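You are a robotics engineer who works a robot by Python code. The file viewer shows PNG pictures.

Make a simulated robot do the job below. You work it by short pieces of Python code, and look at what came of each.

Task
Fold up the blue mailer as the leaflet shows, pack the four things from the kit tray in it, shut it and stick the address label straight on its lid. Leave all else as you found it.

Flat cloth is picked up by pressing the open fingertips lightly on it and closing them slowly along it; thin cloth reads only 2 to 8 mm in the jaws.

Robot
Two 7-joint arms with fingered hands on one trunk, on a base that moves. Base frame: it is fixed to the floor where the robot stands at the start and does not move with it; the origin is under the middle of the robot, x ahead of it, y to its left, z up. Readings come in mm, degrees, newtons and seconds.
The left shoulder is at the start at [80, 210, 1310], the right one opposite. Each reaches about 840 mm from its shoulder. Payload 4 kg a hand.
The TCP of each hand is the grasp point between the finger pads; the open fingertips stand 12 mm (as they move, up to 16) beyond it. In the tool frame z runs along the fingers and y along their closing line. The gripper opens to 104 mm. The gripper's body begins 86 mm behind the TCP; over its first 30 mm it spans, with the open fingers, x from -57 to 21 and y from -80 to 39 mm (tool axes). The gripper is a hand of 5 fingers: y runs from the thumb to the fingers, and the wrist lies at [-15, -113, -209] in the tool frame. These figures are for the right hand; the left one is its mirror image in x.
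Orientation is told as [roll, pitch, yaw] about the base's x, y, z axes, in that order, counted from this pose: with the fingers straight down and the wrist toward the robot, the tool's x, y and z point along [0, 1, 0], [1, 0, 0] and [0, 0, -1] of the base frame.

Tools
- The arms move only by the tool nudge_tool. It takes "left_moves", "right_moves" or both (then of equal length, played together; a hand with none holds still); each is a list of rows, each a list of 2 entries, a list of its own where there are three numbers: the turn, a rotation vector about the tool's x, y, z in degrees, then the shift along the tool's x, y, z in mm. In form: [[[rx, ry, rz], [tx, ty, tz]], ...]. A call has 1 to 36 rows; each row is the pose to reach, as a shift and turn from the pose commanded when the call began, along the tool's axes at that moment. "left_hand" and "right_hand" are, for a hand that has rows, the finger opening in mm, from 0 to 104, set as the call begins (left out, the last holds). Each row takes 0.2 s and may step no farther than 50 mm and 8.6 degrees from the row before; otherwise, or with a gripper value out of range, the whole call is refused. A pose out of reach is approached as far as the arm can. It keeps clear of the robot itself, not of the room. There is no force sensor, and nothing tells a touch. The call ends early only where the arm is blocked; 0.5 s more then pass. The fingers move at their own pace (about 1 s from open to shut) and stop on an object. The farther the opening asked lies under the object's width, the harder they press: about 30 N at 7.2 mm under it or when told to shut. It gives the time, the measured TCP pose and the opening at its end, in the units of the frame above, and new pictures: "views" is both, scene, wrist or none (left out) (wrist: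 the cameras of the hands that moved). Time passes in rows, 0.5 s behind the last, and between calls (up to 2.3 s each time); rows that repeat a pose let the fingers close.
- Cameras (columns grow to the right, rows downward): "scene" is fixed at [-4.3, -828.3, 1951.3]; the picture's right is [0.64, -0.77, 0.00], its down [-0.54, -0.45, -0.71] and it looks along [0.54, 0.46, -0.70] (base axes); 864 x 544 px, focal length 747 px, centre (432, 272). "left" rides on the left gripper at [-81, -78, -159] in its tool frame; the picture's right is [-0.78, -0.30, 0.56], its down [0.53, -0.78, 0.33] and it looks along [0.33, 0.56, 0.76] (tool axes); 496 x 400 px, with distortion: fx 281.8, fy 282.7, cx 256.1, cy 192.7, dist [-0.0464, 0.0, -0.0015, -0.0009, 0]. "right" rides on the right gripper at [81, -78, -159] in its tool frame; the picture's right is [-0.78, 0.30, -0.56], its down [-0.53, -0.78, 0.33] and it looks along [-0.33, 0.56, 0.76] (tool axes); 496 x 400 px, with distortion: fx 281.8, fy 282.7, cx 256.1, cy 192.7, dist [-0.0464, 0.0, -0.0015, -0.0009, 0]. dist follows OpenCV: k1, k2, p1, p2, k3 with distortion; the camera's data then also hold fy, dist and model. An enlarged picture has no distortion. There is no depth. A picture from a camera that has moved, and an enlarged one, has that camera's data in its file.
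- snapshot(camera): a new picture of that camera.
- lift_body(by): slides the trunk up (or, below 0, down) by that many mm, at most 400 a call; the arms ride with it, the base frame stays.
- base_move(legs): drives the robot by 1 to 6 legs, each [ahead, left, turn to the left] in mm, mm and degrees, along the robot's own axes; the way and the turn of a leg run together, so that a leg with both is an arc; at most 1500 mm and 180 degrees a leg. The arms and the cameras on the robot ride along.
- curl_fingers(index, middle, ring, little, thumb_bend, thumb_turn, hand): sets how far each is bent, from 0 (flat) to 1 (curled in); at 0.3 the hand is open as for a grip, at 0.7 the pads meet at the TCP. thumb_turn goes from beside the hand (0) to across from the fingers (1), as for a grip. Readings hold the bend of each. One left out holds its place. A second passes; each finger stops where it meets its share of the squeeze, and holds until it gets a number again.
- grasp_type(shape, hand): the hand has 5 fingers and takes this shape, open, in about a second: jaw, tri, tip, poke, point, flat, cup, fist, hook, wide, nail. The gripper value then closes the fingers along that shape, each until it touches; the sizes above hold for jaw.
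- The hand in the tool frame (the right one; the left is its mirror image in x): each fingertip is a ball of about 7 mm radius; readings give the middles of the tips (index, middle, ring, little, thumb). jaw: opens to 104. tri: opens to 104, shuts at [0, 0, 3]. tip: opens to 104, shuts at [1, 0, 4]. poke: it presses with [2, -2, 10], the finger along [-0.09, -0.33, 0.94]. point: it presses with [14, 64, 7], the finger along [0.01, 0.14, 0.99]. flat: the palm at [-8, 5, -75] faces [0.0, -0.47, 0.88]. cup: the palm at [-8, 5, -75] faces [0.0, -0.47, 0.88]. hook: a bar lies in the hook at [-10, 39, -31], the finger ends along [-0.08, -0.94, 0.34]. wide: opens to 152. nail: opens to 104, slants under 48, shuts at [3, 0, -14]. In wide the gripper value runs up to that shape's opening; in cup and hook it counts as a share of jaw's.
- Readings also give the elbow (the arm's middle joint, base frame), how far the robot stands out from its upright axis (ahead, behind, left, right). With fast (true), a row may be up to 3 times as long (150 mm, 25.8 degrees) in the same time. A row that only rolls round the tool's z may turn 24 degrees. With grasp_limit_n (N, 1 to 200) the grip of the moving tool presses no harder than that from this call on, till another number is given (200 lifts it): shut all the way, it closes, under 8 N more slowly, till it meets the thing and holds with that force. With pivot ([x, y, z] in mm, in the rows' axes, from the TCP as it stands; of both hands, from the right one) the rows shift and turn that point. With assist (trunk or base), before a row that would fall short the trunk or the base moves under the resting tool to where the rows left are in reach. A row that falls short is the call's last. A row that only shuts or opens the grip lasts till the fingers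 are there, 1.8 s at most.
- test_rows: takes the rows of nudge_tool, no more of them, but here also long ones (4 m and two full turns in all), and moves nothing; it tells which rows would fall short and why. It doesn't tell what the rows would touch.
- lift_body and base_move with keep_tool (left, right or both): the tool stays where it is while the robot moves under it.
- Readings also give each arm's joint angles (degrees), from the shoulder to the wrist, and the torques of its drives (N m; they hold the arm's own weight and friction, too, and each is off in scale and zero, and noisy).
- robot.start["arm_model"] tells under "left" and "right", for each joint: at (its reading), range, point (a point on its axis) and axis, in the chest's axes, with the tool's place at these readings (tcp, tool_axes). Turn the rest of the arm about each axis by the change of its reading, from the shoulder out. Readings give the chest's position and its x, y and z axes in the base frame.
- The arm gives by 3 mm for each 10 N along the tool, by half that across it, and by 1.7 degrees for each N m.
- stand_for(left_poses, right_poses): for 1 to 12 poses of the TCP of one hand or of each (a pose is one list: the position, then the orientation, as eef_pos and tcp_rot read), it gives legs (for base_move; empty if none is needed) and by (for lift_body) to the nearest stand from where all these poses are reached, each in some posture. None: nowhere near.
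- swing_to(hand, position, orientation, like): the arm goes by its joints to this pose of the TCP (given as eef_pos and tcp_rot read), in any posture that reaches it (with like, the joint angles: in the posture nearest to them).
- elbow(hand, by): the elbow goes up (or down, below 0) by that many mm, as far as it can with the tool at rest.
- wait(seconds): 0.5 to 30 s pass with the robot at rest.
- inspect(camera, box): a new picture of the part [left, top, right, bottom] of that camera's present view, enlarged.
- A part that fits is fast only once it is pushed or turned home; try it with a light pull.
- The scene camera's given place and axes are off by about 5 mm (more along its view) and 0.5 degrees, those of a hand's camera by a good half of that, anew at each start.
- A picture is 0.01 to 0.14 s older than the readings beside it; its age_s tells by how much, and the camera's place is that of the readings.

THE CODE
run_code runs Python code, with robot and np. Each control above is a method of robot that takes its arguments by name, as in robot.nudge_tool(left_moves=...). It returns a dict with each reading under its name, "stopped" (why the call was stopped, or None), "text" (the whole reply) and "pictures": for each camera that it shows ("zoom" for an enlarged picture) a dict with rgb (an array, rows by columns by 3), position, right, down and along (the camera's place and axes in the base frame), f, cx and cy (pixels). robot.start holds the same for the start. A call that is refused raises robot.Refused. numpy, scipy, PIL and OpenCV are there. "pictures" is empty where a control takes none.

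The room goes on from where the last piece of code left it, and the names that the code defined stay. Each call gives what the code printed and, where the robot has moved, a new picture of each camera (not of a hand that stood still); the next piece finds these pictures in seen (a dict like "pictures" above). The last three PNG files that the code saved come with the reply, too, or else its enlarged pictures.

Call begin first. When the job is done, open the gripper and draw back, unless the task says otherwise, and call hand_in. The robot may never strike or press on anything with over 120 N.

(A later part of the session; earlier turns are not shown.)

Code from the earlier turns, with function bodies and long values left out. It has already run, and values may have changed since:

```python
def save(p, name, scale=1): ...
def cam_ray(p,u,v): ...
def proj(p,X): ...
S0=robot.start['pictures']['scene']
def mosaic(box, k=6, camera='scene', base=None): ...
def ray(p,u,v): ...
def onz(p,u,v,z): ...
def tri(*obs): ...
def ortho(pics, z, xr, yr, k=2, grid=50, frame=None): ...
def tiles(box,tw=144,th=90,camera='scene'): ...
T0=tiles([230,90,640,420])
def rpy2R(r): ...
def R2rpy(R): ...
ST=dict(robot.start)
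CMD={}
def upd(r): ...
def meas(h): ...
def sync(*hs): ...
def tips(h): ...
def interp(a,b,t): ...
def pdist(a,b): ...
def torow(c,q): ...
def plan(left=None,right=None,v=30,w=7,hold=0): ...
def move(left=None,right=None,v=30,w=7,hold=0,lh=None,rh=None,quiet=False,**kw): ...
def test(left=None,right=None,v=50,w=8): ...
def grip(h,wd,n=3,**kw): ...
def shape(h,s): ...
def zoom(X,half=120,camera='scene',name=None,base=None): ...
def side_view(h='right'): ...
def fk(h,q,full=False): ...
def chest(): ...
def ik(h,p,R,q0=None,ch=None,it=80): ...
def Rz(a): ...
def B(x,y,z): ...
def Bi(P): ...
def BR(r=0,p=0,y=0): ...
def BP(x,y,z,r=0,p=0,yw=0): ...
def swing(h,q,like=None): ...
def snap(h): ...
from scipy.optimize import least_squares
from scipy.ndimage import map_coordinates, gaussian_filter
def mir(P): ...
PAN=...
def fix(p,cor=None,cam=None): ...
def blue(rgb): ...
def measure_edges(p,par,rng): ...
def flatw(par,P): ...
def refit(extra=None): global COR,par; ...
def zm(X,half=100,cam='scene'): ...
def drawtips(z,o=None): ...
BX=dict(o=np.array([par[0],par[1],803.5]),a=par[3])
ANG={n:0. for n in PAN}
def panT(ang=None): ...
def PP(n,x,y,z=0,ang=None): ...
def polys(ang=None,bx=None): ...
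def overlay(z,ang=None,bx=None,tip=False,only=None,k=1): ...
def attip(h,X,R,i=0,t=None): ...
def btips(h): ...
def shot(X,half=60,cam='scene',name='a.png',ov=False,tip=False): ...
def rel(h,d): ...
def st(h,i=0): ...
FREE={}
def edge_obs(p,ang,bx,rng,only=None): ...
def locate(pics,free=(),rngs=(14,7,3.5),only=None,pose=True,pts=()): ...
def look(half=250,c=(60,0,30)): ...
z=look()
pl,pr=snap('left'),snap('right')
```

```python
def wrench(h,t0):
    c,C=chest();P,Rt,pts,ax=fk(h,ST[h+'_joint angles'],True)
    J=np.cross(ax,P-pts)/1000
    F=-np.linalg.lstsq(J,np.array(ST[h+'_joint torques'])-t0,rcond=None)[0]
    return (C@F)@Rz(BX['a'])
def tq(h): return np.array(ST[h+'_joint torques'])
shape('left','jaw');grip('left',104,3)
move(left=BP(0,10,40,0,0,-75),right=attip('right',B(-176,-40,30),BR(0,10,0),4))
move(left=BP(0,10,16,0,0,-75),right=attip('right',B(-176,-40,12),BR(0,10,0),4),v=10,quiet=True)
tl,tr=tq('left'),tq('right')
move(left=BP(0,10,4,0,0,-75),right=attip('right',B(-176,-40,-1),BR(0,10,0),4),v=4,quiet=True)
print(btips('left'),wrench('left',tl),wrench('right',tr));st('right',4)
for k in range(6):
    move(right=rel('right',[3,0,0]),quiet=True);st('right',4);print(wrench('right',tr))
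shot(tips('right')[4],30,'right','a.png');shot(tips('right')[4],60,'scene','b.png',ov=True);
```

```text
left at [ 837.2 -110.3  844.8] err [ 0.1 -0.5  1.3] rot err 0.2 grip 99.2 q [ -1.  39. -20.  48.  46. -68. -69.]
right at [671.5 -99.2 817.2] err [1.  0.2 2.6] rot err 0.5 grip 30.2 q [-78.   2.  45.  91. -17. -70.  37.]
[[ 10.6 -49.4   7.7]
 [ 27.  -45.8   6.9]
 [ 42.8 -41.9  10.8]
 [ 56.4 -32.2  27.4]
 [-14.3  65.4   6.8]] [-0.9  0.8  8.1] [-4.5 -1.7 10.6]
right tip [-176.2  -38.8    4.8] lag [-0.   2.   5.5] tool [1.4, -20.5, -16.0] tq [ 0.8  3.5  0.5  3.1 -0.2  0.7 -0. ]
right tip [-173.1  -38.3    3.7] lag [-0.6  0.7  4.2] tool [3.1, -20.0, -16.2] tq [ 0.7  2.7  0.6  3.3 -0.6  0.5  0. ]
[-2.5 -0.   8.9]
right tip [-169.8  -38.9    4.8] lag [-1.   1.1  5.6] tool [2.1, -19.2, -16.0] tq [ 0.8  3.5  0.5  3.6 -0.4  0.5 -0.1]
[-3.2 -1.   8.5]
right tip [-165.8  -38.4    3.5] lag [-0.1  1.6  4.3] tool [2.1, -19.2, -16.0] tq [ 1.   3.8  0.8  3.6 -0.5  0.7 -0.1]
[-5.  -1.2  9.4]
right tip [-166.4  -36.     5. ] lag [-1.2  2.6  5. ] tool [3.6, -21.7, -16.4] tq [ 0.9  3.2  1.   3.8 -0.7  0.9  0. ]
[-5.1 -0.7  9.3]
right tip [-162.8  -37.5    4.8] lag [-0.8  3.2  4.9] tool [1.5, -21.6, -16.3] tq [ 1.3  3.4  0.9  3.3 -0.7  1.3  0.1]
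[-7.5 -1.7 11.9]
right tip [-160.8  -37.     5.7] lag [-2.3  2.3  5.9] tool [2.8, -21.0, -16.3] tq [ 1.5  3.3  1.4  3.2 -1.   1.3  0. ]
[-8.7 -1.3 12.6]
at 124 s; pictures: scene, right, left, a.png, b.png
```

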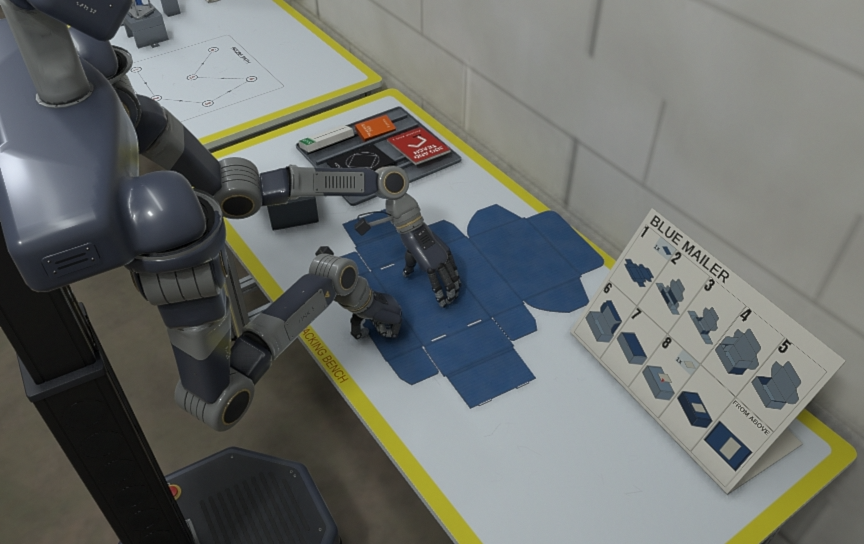

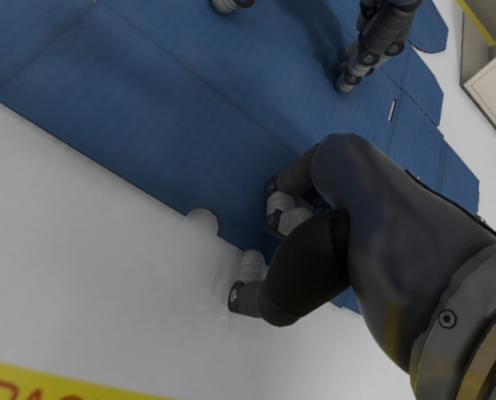

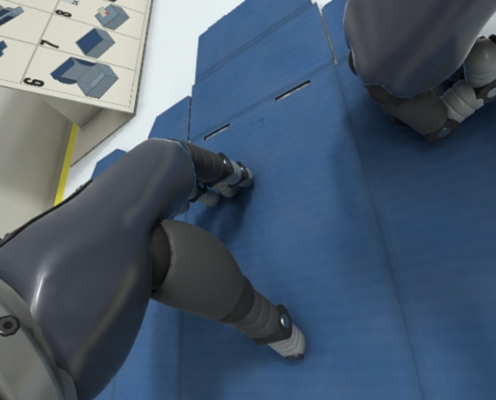

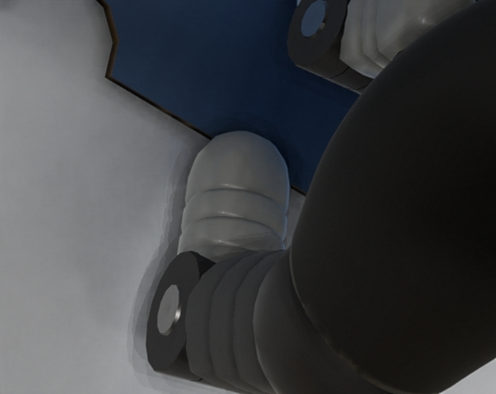

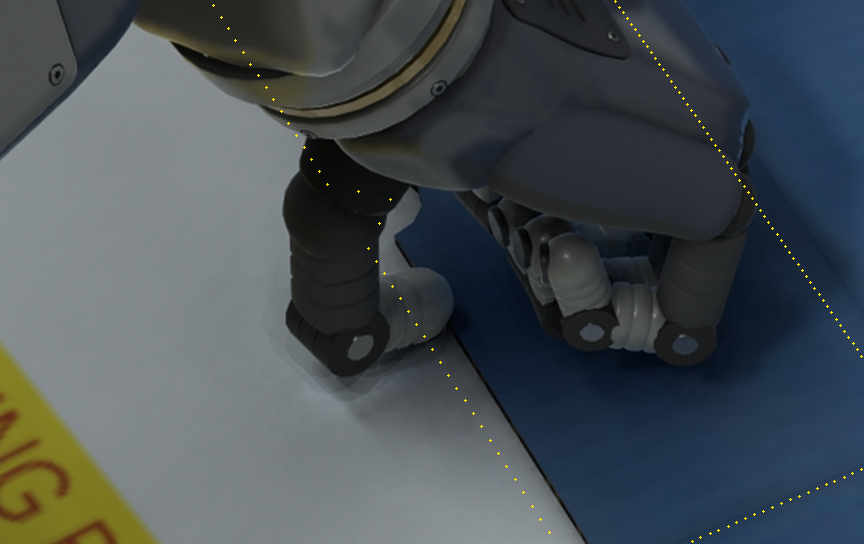

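```python
move(right=[rel('right',[1,0,6]),rel('right',[3,0,20])],v=2,quiet=True);st('right',4);print(wrench('right',tr))
shot(tips('right')[4],40,'right','a.png');shot(tips('right')[4],80,'scene','b.png',ov=True);
```

```text
right tip [-154.9  -38.2   19.8] lag [-0.5  1.   2. ] tool [2.8, -19.6, -14.5] tq [ 0.3  5.6  0.1  6.  -0.4  0.5 -0. ]
[-1.4 -1.3  0.9]
at 127 s; pictures: scene, right, a.png, b.png
```

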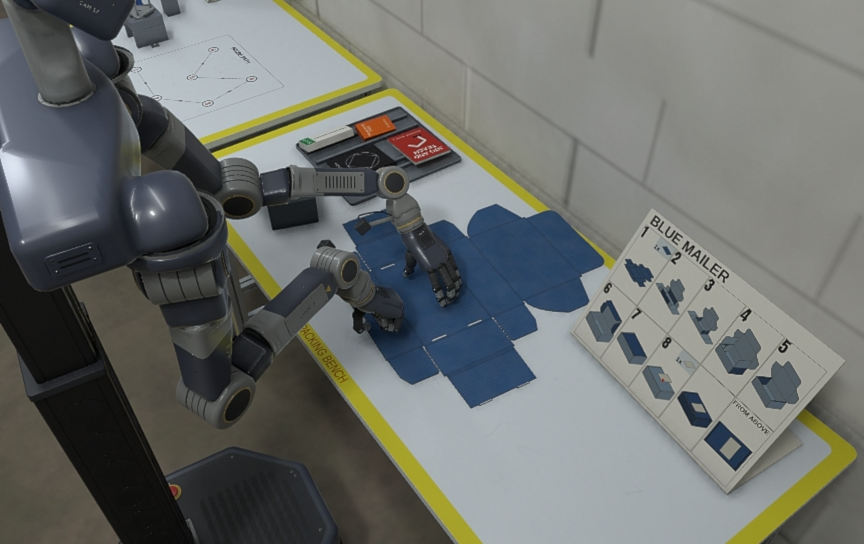

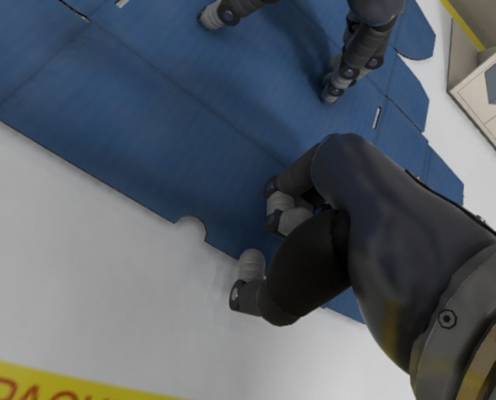

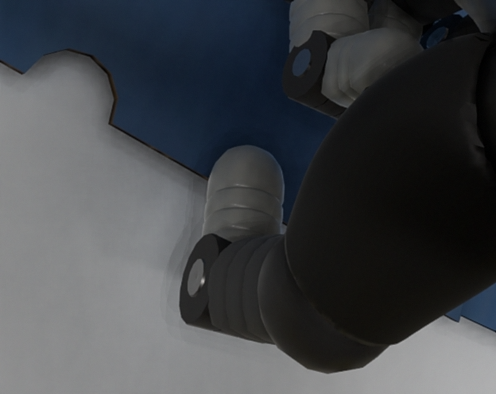

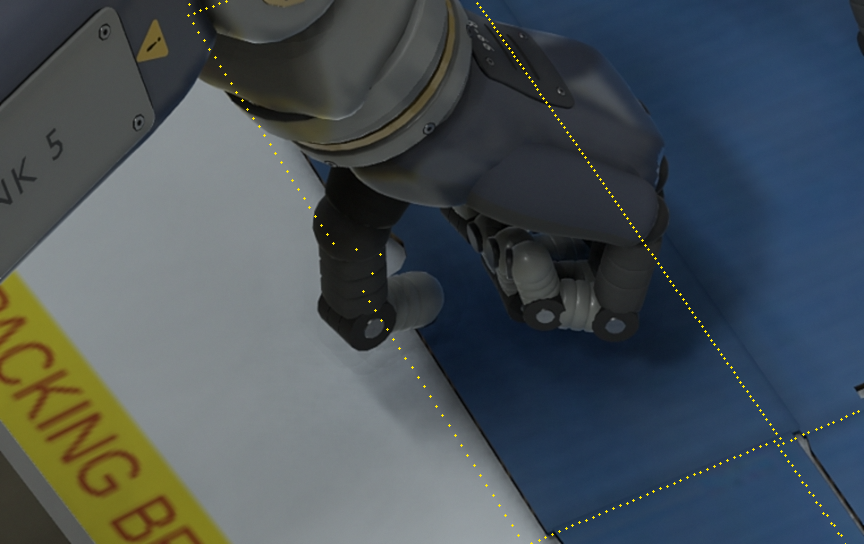

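```python
move(left=rel('left',[0,0,70]),right=rel('right',[-10,0,60]),quiet=True)
z=look();locate([z,snap('left'),snap('right')])
s0=fix(S0)
e1,e2=onz(s0,215,221,802.5),onz(s0,455,537,802.5)
o=ortho([fix(t) for t in [S0]+T0],802.5,(-80,720),(-800,750),k=1,grid=100,frame=((560,-60),-14.8+-.4));save(o,'a.png')
print(e1,e2)
```

```text
n [73, 19, 22] med 0.48 box [ 839.  -122.2  803.5] -21.7 moved [ 6.4 -0.8] 0.0 {}
[700.1 415.2 802.5] [ 450.1 -498.3  802.5]
at 128 s; pictures: scene, right, left, a.png
```

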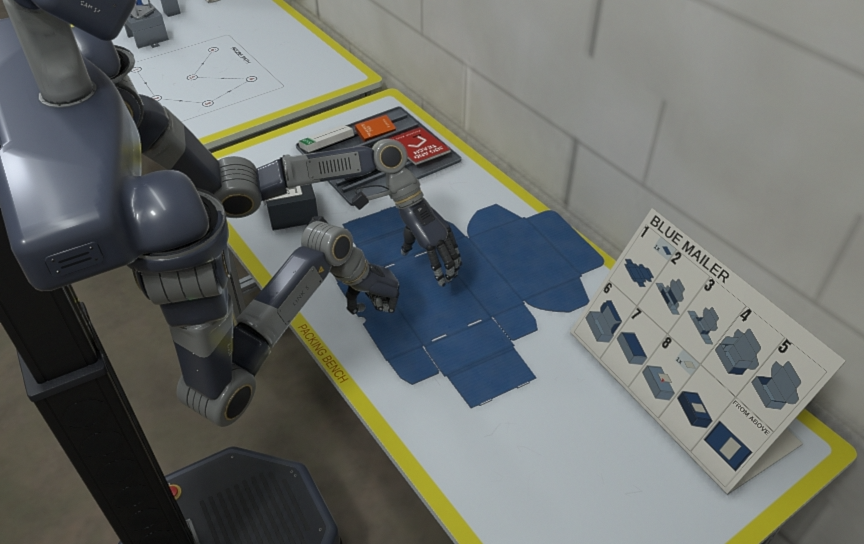

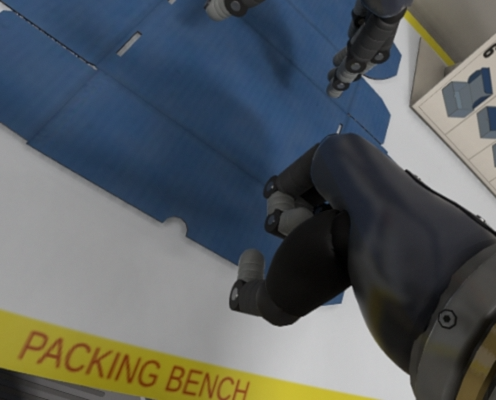

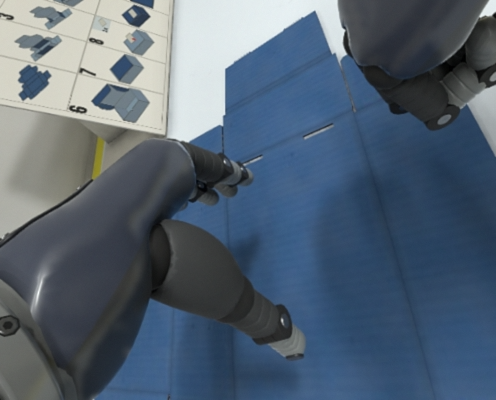

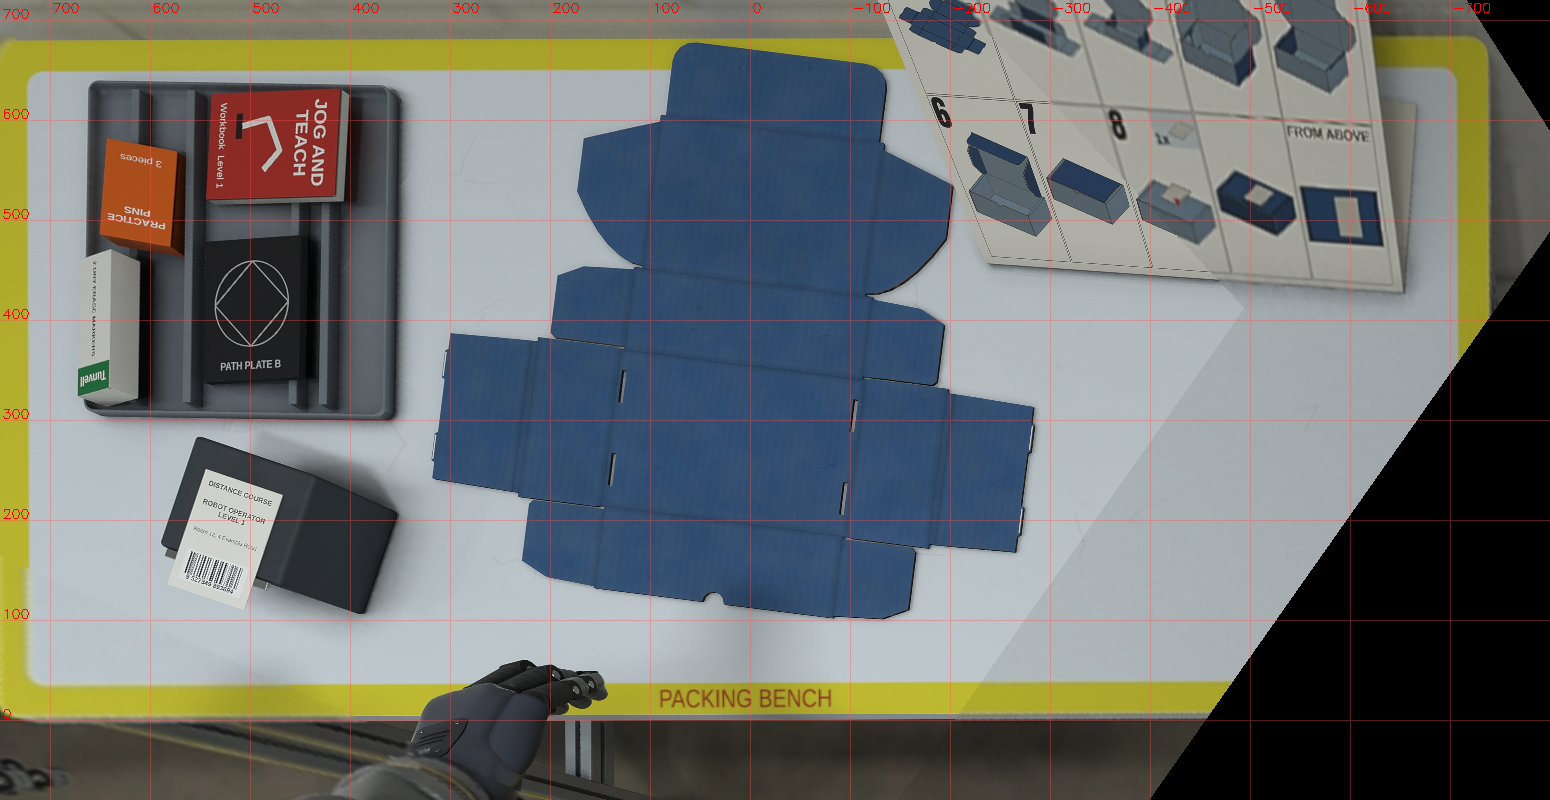

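```python
TO=np.array([560.,-60,802.5]);TA=-15.2
def Tb(x,y,z=0): return TO+Rz(TA)@np.array([x,y,z],float)
def Ti(P): return (np.array(P)-TO)@Rz(TA)
def drive(xy,hd,**kw):
    x,y,h=ST['robot x, y, heading'];legs=[]
    if abs(hd-h)>.7: legs.append([0,0,float(hd-h)]);h=hd
    d=Rz(h).T@np.array([xy[0]-x,xy[1]-y,0]);legs.append([float(d[0]),float(d[1]),0])
    upd(robot.base_move(legs=legs,**kw));sync();print('robot',ST['robot x, y, heading'],Ti([*ST['robot x, y, heading'][:2],0])[:2])
shape('right','jaw')
move(left=BP(-40,150,170,0,0,-30),right=BP(-60,-130,170,0,0,30))
drive(Tb(-385,-70),TA)
ql,qr=BP(-10,130,40,0,0,-10),BP(-10,-110,40,0,0,20)
print(test(ql,qr))
```

```text
left at [855.4  34.  970.7] err [-1.8  2.  -2.8] rot err 0.3 grip 99.4 q [ 12.  23. -13.  96.  23. -84. -26.]
right at [ 736.6 -219.9  971.9] err [ 1.4  0.9 -1.6] rot err 0.4 grip 99.0 q [-42.  25.  50. 101.   3. -88. -38.]
robot [172.5, -22.1, -15.4] [-383.9  -65. ]
every row is in reach
left fingertips at the last pose, as now bent (base frame): [[925.0, -34.0, 841.0], [935.0, -20.0, 840.0], [944.0, -7.0, 844.0], [950.0, 8.0, 863.0], [829.0, 32.0, 842.0]]
right fingertips at the last pose, as now bent (base frame): [[848.0, -217.0, 840.0], [847.0, -234.0, 839.0], [848.0, -250.0, 842.0], [843.0, -266.0, 861.0], [730.0, -220.0, 841.0]]
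at 133 s; pictures: scene, right, left
```

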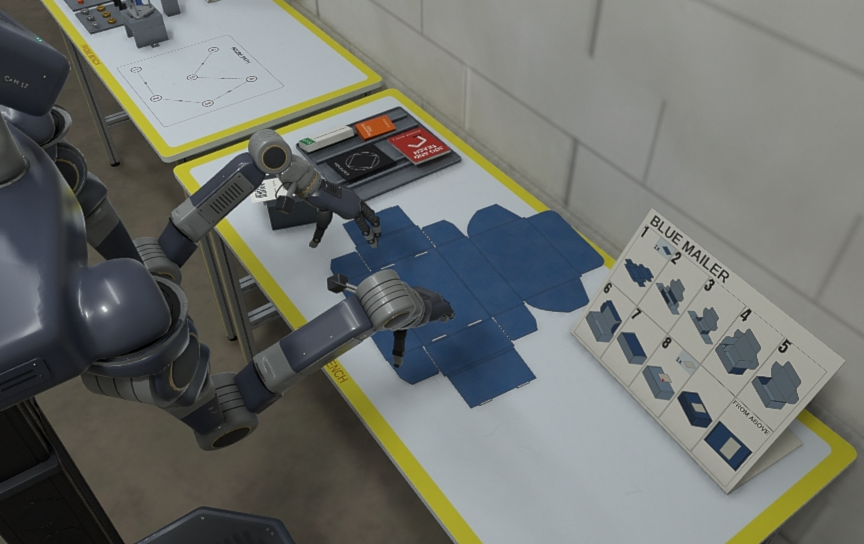

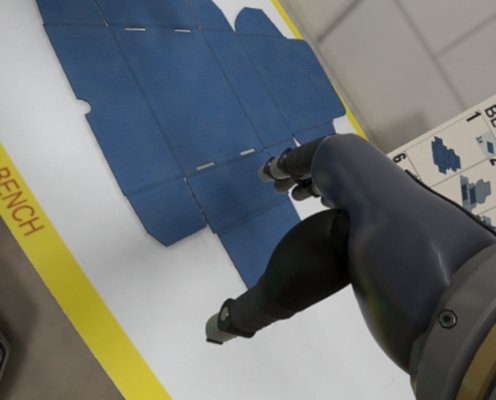

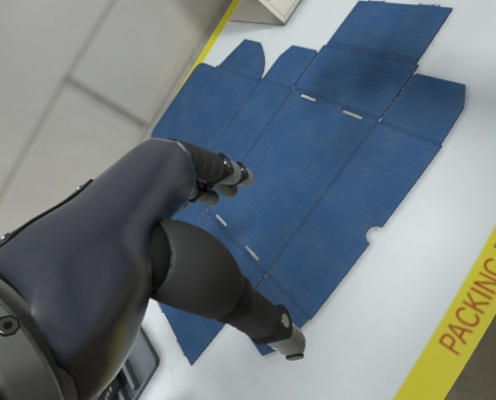

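```python
def carry(q,bx0,bx1):
    R=Rz(bx1['a']-bx0['a']);return (bx1['o']+R@(q[0]-bx0['o']),R@q[1])
move(left=BP(-5,140,40,0,0,-10),right=BP(-5,-110,40,0,0,20),quiet=True)
move(left=BP(-5,140,16,0,0,-10),right=BP(-5,-110,16,0,0,20),v=10,quiet=True)
tl,tr=tq('left'),tq('right')
move(left=BP(-5,140,7,0,0,-10),right=BP(-5,-110,7,0,0,20),v=4,quiet=True)
print(wrench('left',tl),wrench('right',tr),btips('left')[:,2],btips('right')[:,2])
b0=dict(BX);b1=dict(o=Tb(190,0,1),a=-18.5)
move(left=carry(CMD['left'],b0,b1),right=carry(CMD['right'],b0,b1),v=8)
BX.update(b1);z=look(280);locate([z,snap('left'),snap('right')],rngs=(20,10,4));save(overlay(z),'a.png')
```

```text
[-0.2  0.1  5.4] [-2.2  0.4  6. ] [ 7.5  6.8 10.5 29.4  7.8] [ 7.5  6.6  9.4 28.3  7.7]
left at [784.   23.6 814.1] err [ 1.  -0.9  3.6] rot err 0.5 grip 99.6 q [ 11.  22.  -8.  65.  16. -50. -21.]
right at [ 705.8 -214.2  813.9] err [ 2.1 -1.7  3.4] rot err 0.9 grip 103.9 q [-46.  27.  47.  64. -10. -46. -16.]
n [7, 1, 3] med 0.56 box [770.7 -97.6 803.5] -22.1 moved [22.  20.3] -3.6 {}
at 142 s; pictures: scene, right, left, a.png
```

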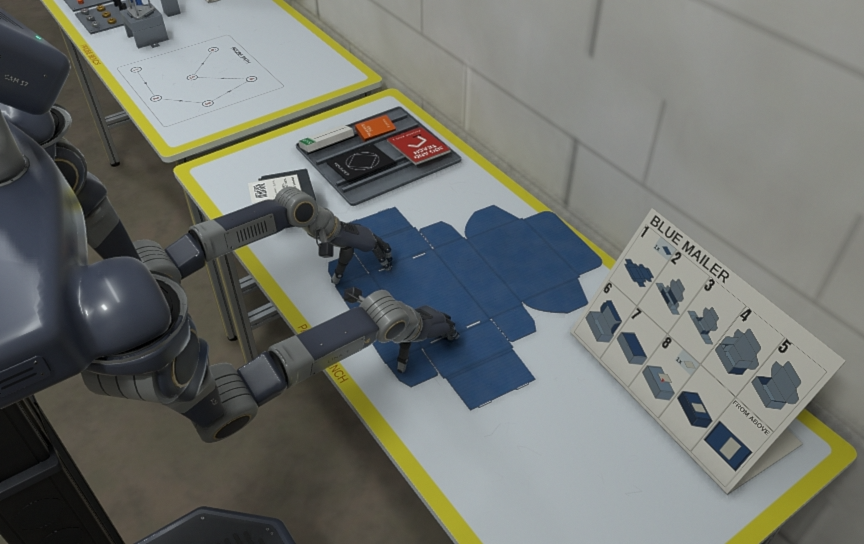

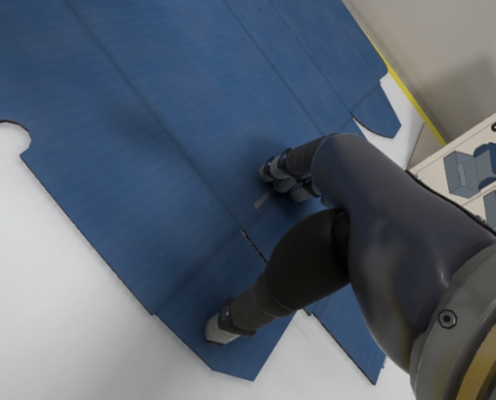

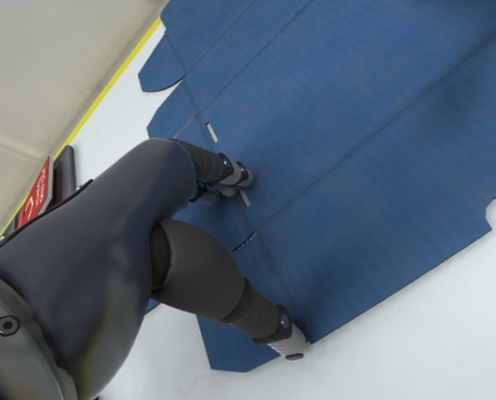

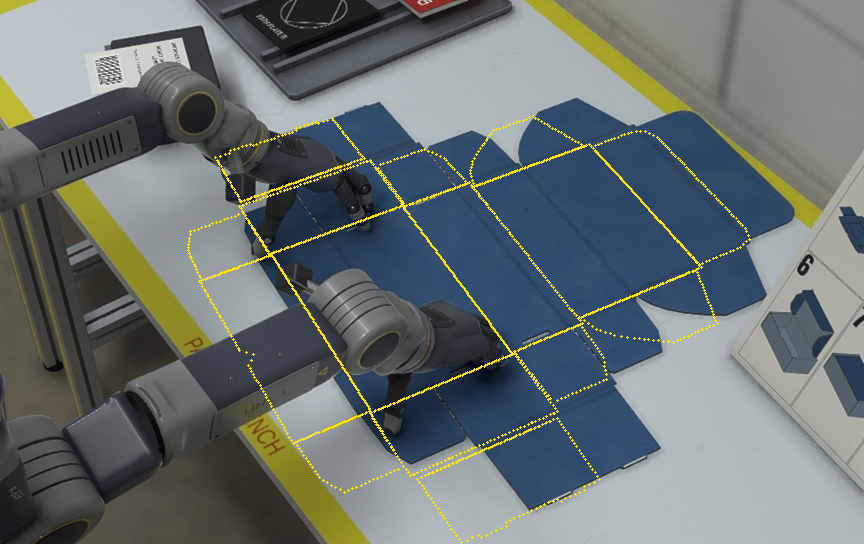

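```python
t1l,t1r=tq('left'),tq('right')
BX.update(b0)
move(left=rel('left',[0,0,12]),right=rel('right',[0,0,12]),quiet=True)
print('force on hands while dragging',-wrench('left',t1l),-wrench('right',t1r))
move(left=rel('left',[0,0,50]),right=rel('right',[0,0,50]),quiet=True)
z=look(280);locate([z,snap('left'),snap('right')],rngs=(20,10,4));save(overlay(z),'a.png')
print(Ti(BX['o']))
```

```text
force on hands while dragging [0.4 0.7 3.1] [2.8 0.8 4.7]
n [84, 28, 34] med 0.52 box [ 832.7 -121.7  803.5] -21.4 moved [-6.  -1.9] 0.2 {}
[279.3  11.9   1. ]
at 144 s; pictures: scene, right, left, a.png
```

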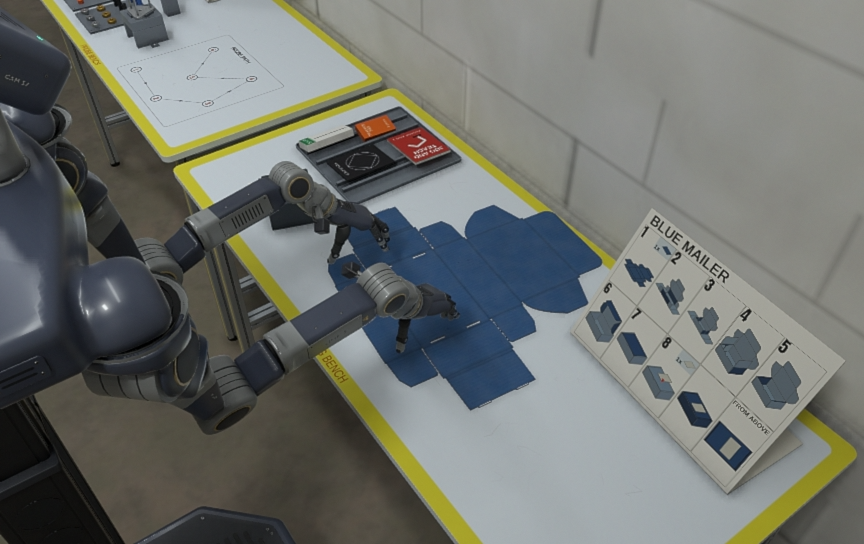

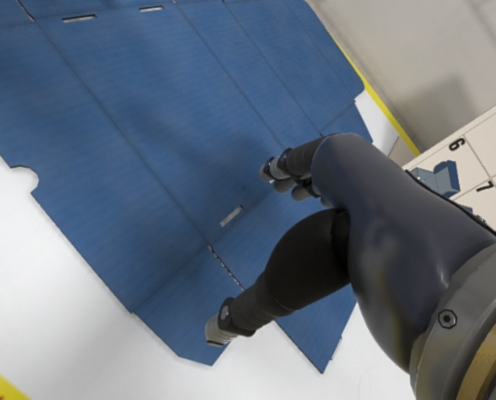

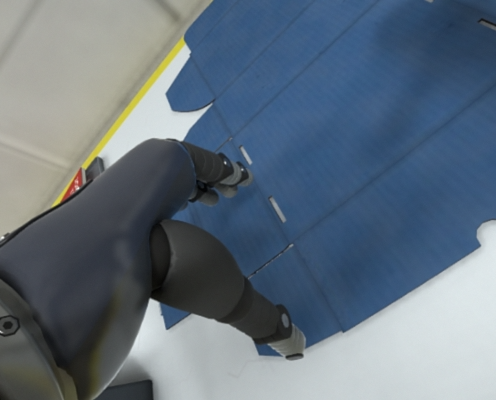

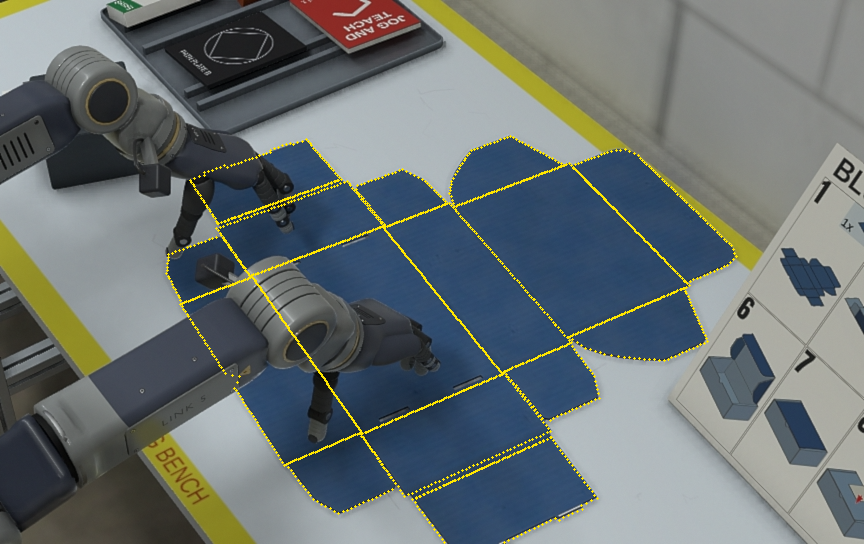

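```python
upd(robot.lift_body(by=40));sync()
shape('left','point');shape('right','point')
move(left=BP(-40,200,170),right=BP(-40,-200,170),quiet=True)
upd(robot.lift_body(by=-110));sync()
RL=BR(0,-15,0);RR=BR(0,-15,10)
ql,qr=attip('left',B(92,205,30),RL),attip('right',B(92,-205,30),RR)
print(test(ql,qr))
move(left=ql,right=qr)
move(left=attip('left',B(92,205,12),RL),right=attip('right',B(92,-205,12),RR),v=8,quiet=True)
tl,tr=tq('left'),tq('right')
move(left=attip('left',B(92,205,1.5),RL),right=attip('right',B(92,-205,1.5),RR),v=4,quiet=True)
st('left');st('right');print(wrench('left',tl),wrench('right',tr))
save(np.hstack([zm(tips(h)[0],50,h)['rgb'] for h in('left','right')]),'a.png')
```

```text
every row is in reach
left fingertips at the last pose, as now bent (base frame): [[993.0, 35.0, 834.0], [925.0, 87.0, 871.0], [927.0, 103.0, 875.0], [930.0, 114.0, 880.0], [956.0, 45.0, 851.0]]
right fingertips at the last pose, as now bent (base frame): [[843.0, -346.0, 831.0], [761.0, -352.0, 872.0], [754.0, -367.0, 876.0], [751.0, -379.0, 882.0], [810.0, -335.0, 853.0]]
left at [942.4  69.7 818.1] err [-0.1 -0.7  0.3] rot err 0.2 grip 95.9 q [ 14.  44.  -4.  40.  28. -35. -33.]
right at [ 781.8 -349.2  818.7] err [-2.7 -1.4 -2.6] rot err 0.3 grip 0.0 q [-28.  36.  46.  61.  -6. -37. -24.]
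left tip [ 93.4 204.4   2.6] lag [ 0.1 -0.   0.7] tool [-14.6, 63.3, 0.3] tq [ 0.5 14.2 -0.2  5.6  0.3  0.9  0.1]
right tip [  93.8 -205.     0.8] lag [ 0.2 -0.9 -2.1] tool [13.8, 60.7, 2.3] tq [-0.4 11.6 -1.5  5.   0.1  0.9  0.1]
[-3.5 -0.7  3.3] [-1.2 -0.9  3.1]
at 156 s; pictures: scene, right, left, a.png
```

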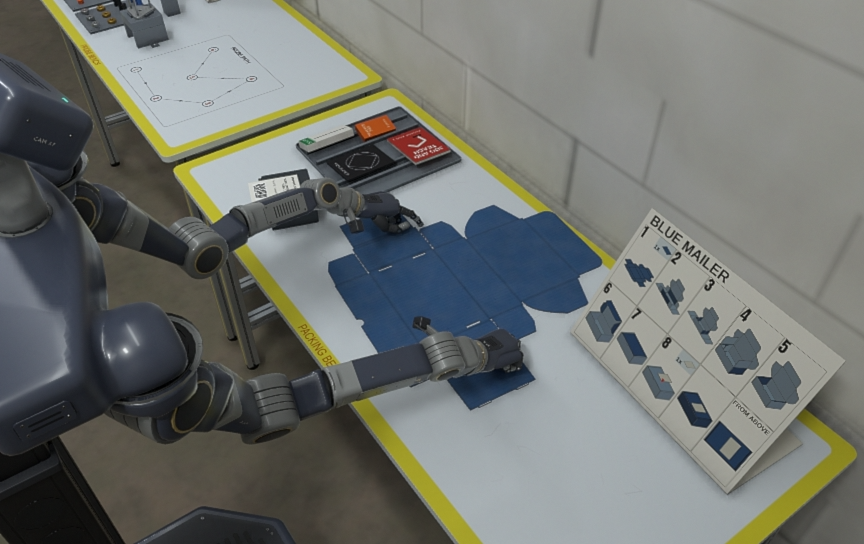

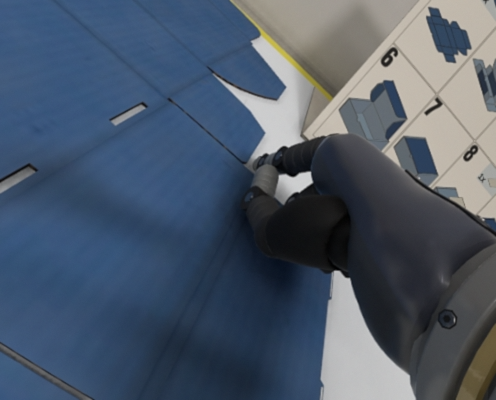

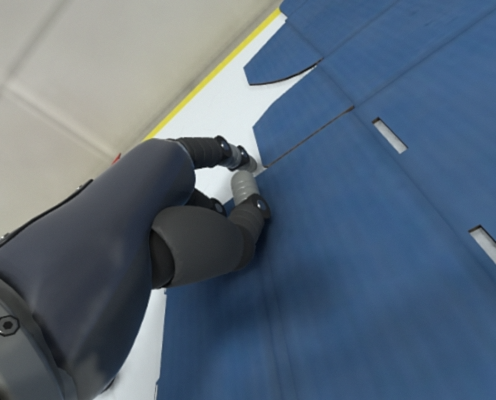

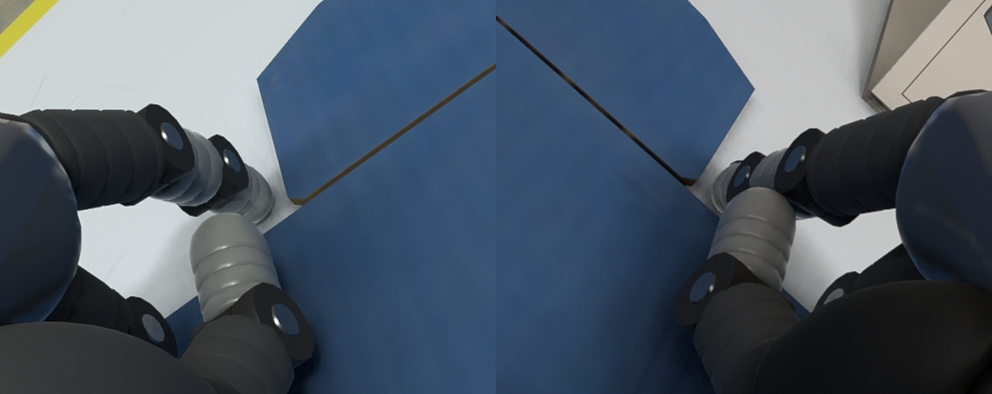

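```python
move(left=rel('left',[0,-2,-2]),right=rel('right',[0,2,-1.5]),quiet=True)
st('left');st('right');print(wrench('left',tl),wrench('right',tr))
move(left=rel('left',[-7,0,0]),right=rel('right',[-7,0,0]),v=3,quiet=True)
b0=dict(BX);b1=dict(o=Tb(215,12,1),a=-18.5)
move(left=carry(CMD['left'],b0,b1),right=carry(CMD['right'],b0,b1),v=6)
BX.update(b1);st('left');st('right');print(wrench('left',tl),wrench('right',tr))
z=look(280);locate([z,snap('left'),snap('right')],rngs=(20,10,4));save(overlay(z),'a.png')
```

```text
left tip [ 94.  204.    2.2] lag [ 0.4 -0.3  1.9] tool [-13.0, 63.7, 0.2] tq [-0.1 13.6 -0.4  5.   0.2  0.6 -0. ]
right tip [  95.2 -201.3    1.6] lag [-0.6  0.5 -2.6] tool [13.6, 63.6, 0.1] tq [ 0.1 12.2 -1.7  5.6  0.3  1.  -0. ]
[-3.9  0.3  4.5] [-0.9 -0.3  1.6]
left at [861.7  90.9 788.2] err [-1.5 -2.1  0.9] rot err 0.4 grip 0.0 q [ 16.  24.  -2.  62.  24. -38. -30.]
right at [ 727.2 -329.   788.8] err [-0.9 -0.1 -2.5] rot err 0.2 grip 0.0 q [-34.  23.  45.  71.   2. -37. -24.]
left tip [ 85.2 200.6   1. ] lag [-0.7 -2.4  0.9] tool [-14.0, 63.0, 0.5] tq [ 0.7  9.7 -0.3  4.6  0.1  0.4  0. ]
right tip [  88.1 -202.4    1.7] lag [-0.8 -0.3 -2.5] tool [13.6, 63.6, 0.1] tq [ 0.4  9.2 -1.1  5.3  0.3  0.8 -0.1]
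[6.7 1.1 2.5] [6.3 1.8 0.5]
n [84, 24, 24] med 0.32 box [ 770.4 -103.9  803.5] -18.4 moved [-0.5  0.8] 0.1 {}
at 161 s; pictures: scene, right, left, a.png
```

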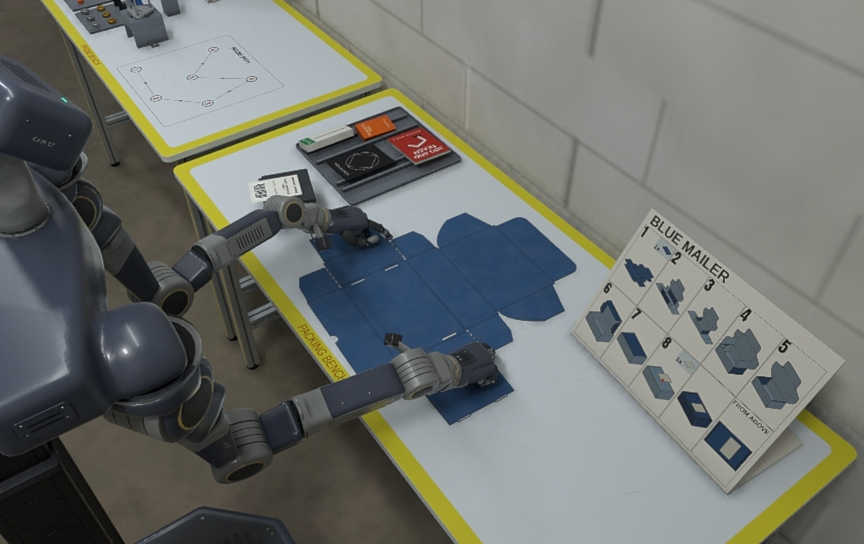

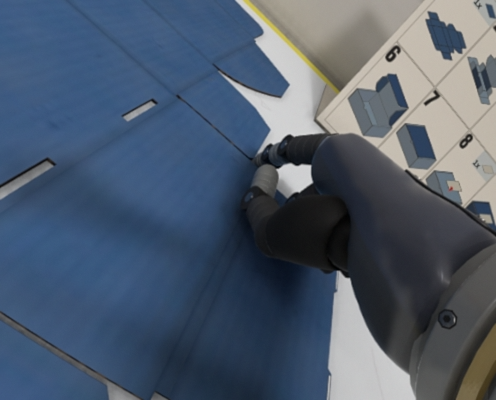

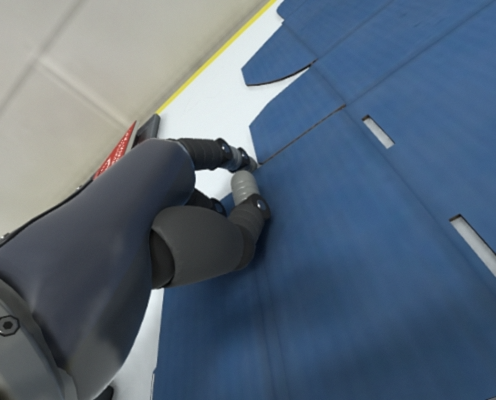

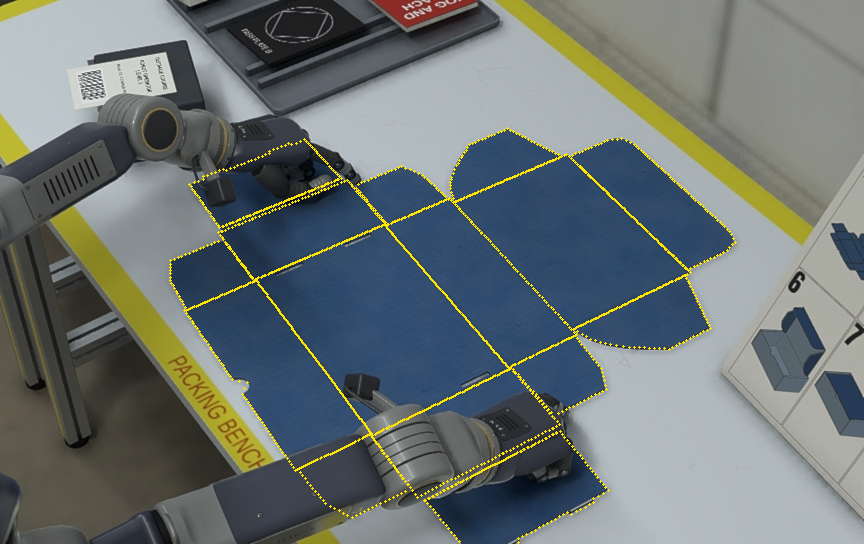

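```python
b0=dict(BX);b1=dict(o=Tb(100,-65,1),a=TA)
move(left=carry(CMD['left'],b0,b1),right=carry(CMD['right'],b0,b1),v=7)
BX.update(b1);st('left');st('right')
move(left=rel('left',[4,3,50]),right=rel('right',[4,-3,50]),v=15,quiet=True)
z=look(280);locate([z,snap('left'),snap('right')],rngs=(20,10,4));save(overlay(z),'a.png');print(Ti(BX['o']))
```

```text
left at [720.3  51.6 788. ] err [-0.9 -1.1  0.7] rot err 0.6 grip 96.0 q [  9.  -3.  -4.  93.   6. -37.  -8.]
right at [ 608.7 -378.4  792.6] err [-0.9 -2.4  1.3] rot err 0.3 grip 95.9 q [-34.   1.  48.  90.  25. -45. -34.]
left tip [ 86.8 201.4   1.7] lag [-0.6 -1.3  0.7] tool [-13.1, 63.8, -0.2] tq [ 0.   3.5 -1.   4.9  0.1  0.5 -0. ]
right tip [  87.2 -204.9    4.6] lag [-0.2 -2.6  1.3] tool [14.6, 62.1, 0.3] tq [0.3 5.4 0.2 6.2 0.3 0.9 0. ]
n [66, 25, 30] med 0.62 box [ 639.7 -147.4  803.5] -14.9 moved [-0.2  1.6] 0.3 {}
[ 99.8 -63.4   1. ]
at 168 s; pictures: scene, right, left, a.png
```

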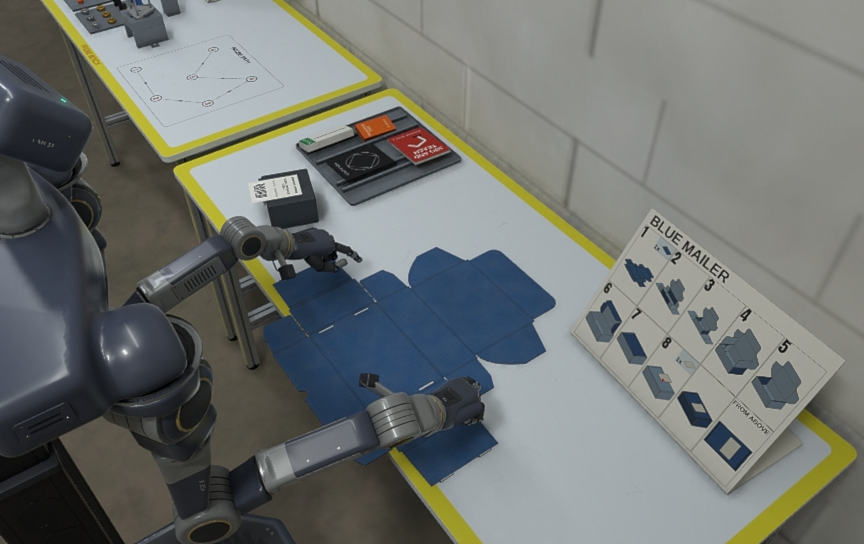

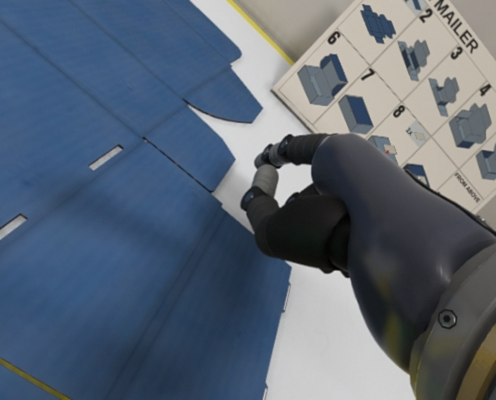

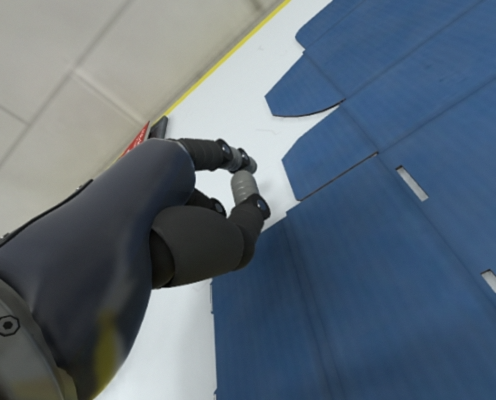

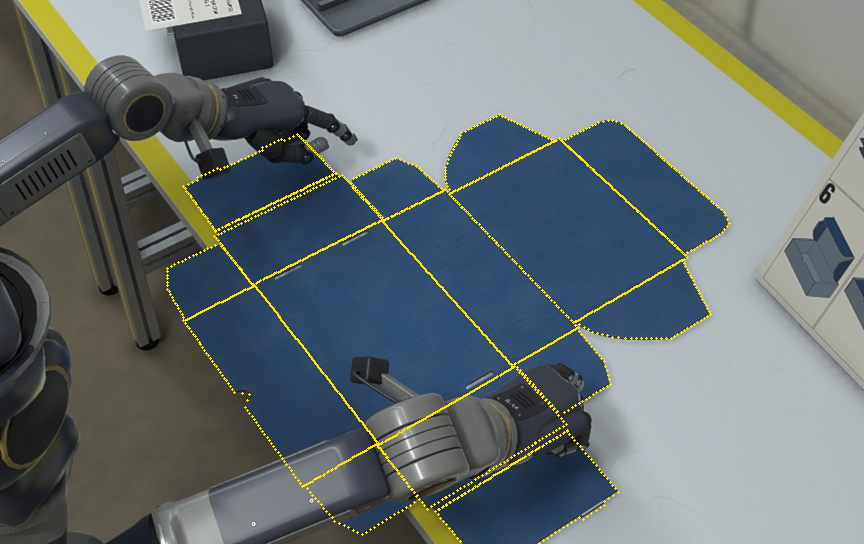

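```python
move(left=BP(20,190,120),right=BP(20,-190,120),quiet=True)
drive(Tb(-470,-65),TA)
shape('left','jaw');grip('left',104,2)
RR=BR(0,-35,20)
def wallpt(th,r,off=9,y=-30,hx=-79):
    c,s=np.cos(np.radians(th)),np.sin(np.radians(th));return B(hx-r*c-off*s,y,r*s-off*c)
print(test(BP(35,20,40,0,0,-70),[attip('right',B(-200,-30,100),RR),attip('right',B(-200,-30,-22),RR),attip('right',wallpt(60,70),RR),attip('right',wallpt(130,62),BR(0,-15,20))]))
move(left=BP(35,20,60,0,0,-70),right=attip('right',B(-200,-60,110),RR))
move(left=BP(35,20,16,0,0,-70),right=attip('right',B(-195,-30,-22),RR),v=20)
tl,tr=tq('left'),tq('right')
move(left=BP(35,20,3,0,0,-70),right=attip('right',B(-160,-30,-24),RR),v=8)
print(wrench('left',tl),btips('left'))
shot(B(-120,-30,0),130,'scene','a.png');
```

```text
robot [84.2, 0.5, -15.0] [-475.   -66.4]
every row is in reach
left fingertips at the last pose, as now bent (base frame): [[679.0, -196.0, 841.0], [696.0, -195.0, 840.0], [712.0, -195.0, 844.0], [727.0, -188.0, 862.0], [674.0, -79.0, 843.0]]
right fingertips at the last pose, as now bent (base frame): [[588.0, -165.0, 859.0], [508.0, -195.0, 895.0], [505.0, -212.0, 900.0], [506.0, -224.0, 904.0], [550.0, -165.0, 876.0]]
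left at [ 680.8 -135.8  864.8] err [2.2 1.3 1.3] rot err 0.1 grip 96.7 q [ -3.  50. -13.  46.  42. -75. -60.]
right at [ 381.2 -174.5  879.8] err [ 0.3 -1.1  1.9] rot err 0.2 grip 0.0 q [-19. -47.  -3. 121. -32.  -2.  30.]
left at [ 679.3 -137.4  820.7] err [ 0.7 -0.3  1.2] rot err 0.4 grip 96.7 q [ -4.  48. -13.  40.  42. -69. -64.]
right at [ 394.  -146.1  748.4] err [ 0.5 -0.4  2.5] rot err 0.3 grip 0.0 q [  5. -36. -13.  90. -36.  19.  22.]
left at [ 680.  -137.   813.2] err [1.4 0.1 6.7] rot err 1.2 grip 95.7 q [ -4.  48. -12.  38.  44. -67. -67.]
right at [ 427.8 -154.   745.3] err [0.5 0.7 1.4] rot err 0.3 grip 0.0 q [  3. -30. -14.  88. -35.  14.  24.]
[-3.3  1.4 10.8] [[ 50.2 -35.1   7.9]
 [ 66.1 -32.    7.5]
 [ 82.4 -26.7  11.4]
 [ 95.7 -18.4  30.4]
 [ 16.   75.7   7.7]]
at 179 s; pictures: scene, right, left, a.png
```

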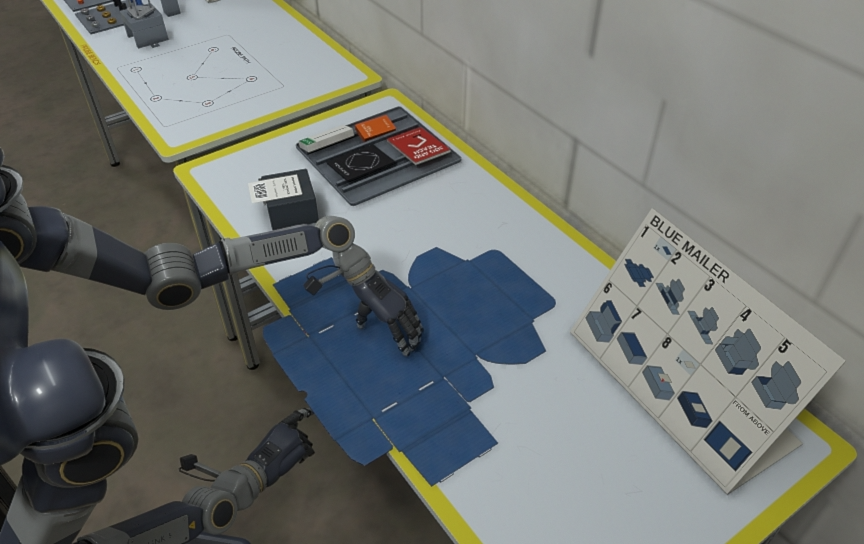

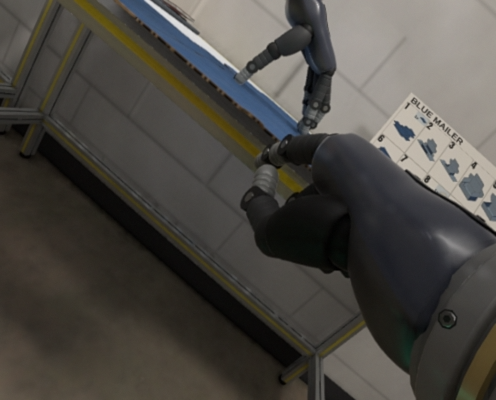

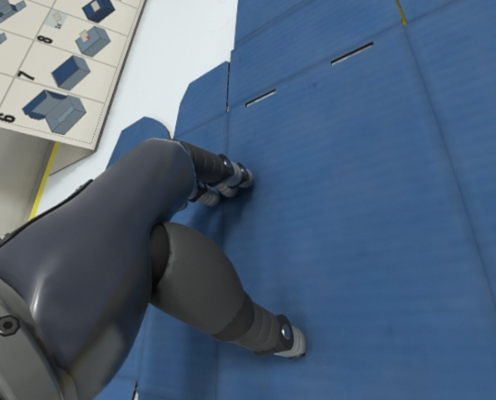

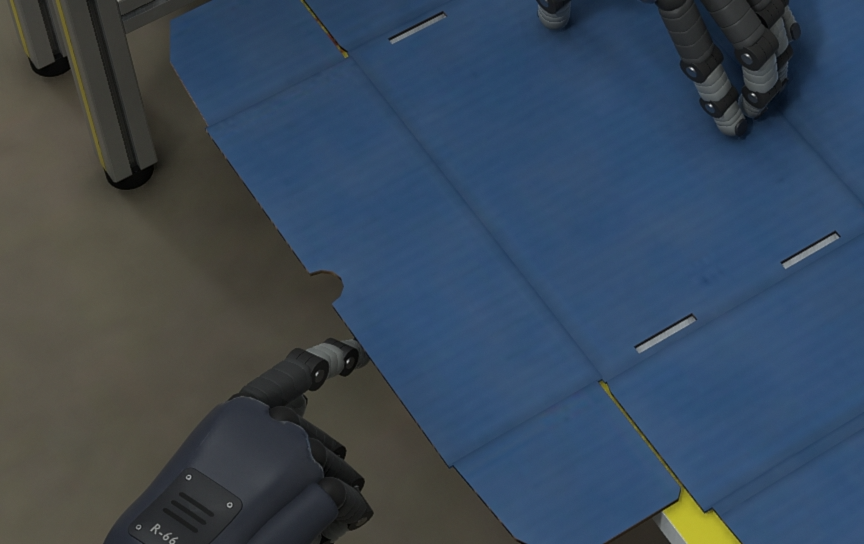

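```python
path=[attip('right',B(-150,-30,-18),RR)]+[attip('right',wallpt(t,70),RR) for t in range(0,51,10)]
move(right=path,v=6)
print(wrench('right',tr),wrench('left',tl))
ANG['front']=50
shot(B(-60,0,0),170,'scene','a.png',ov=True);
```

```text
right at [ 455.3 -162.5  816.5] err [-0.1 -0.3  0.8] rot err 0.3 grip 96.0 q [-17. -28.  -5. 103. -33.  -3.  31.]
[-6.8 -1.7 -3.4] [ 0.7  1.8 13. ]
at 185 s; pictures: scene, right, left, a.png
```

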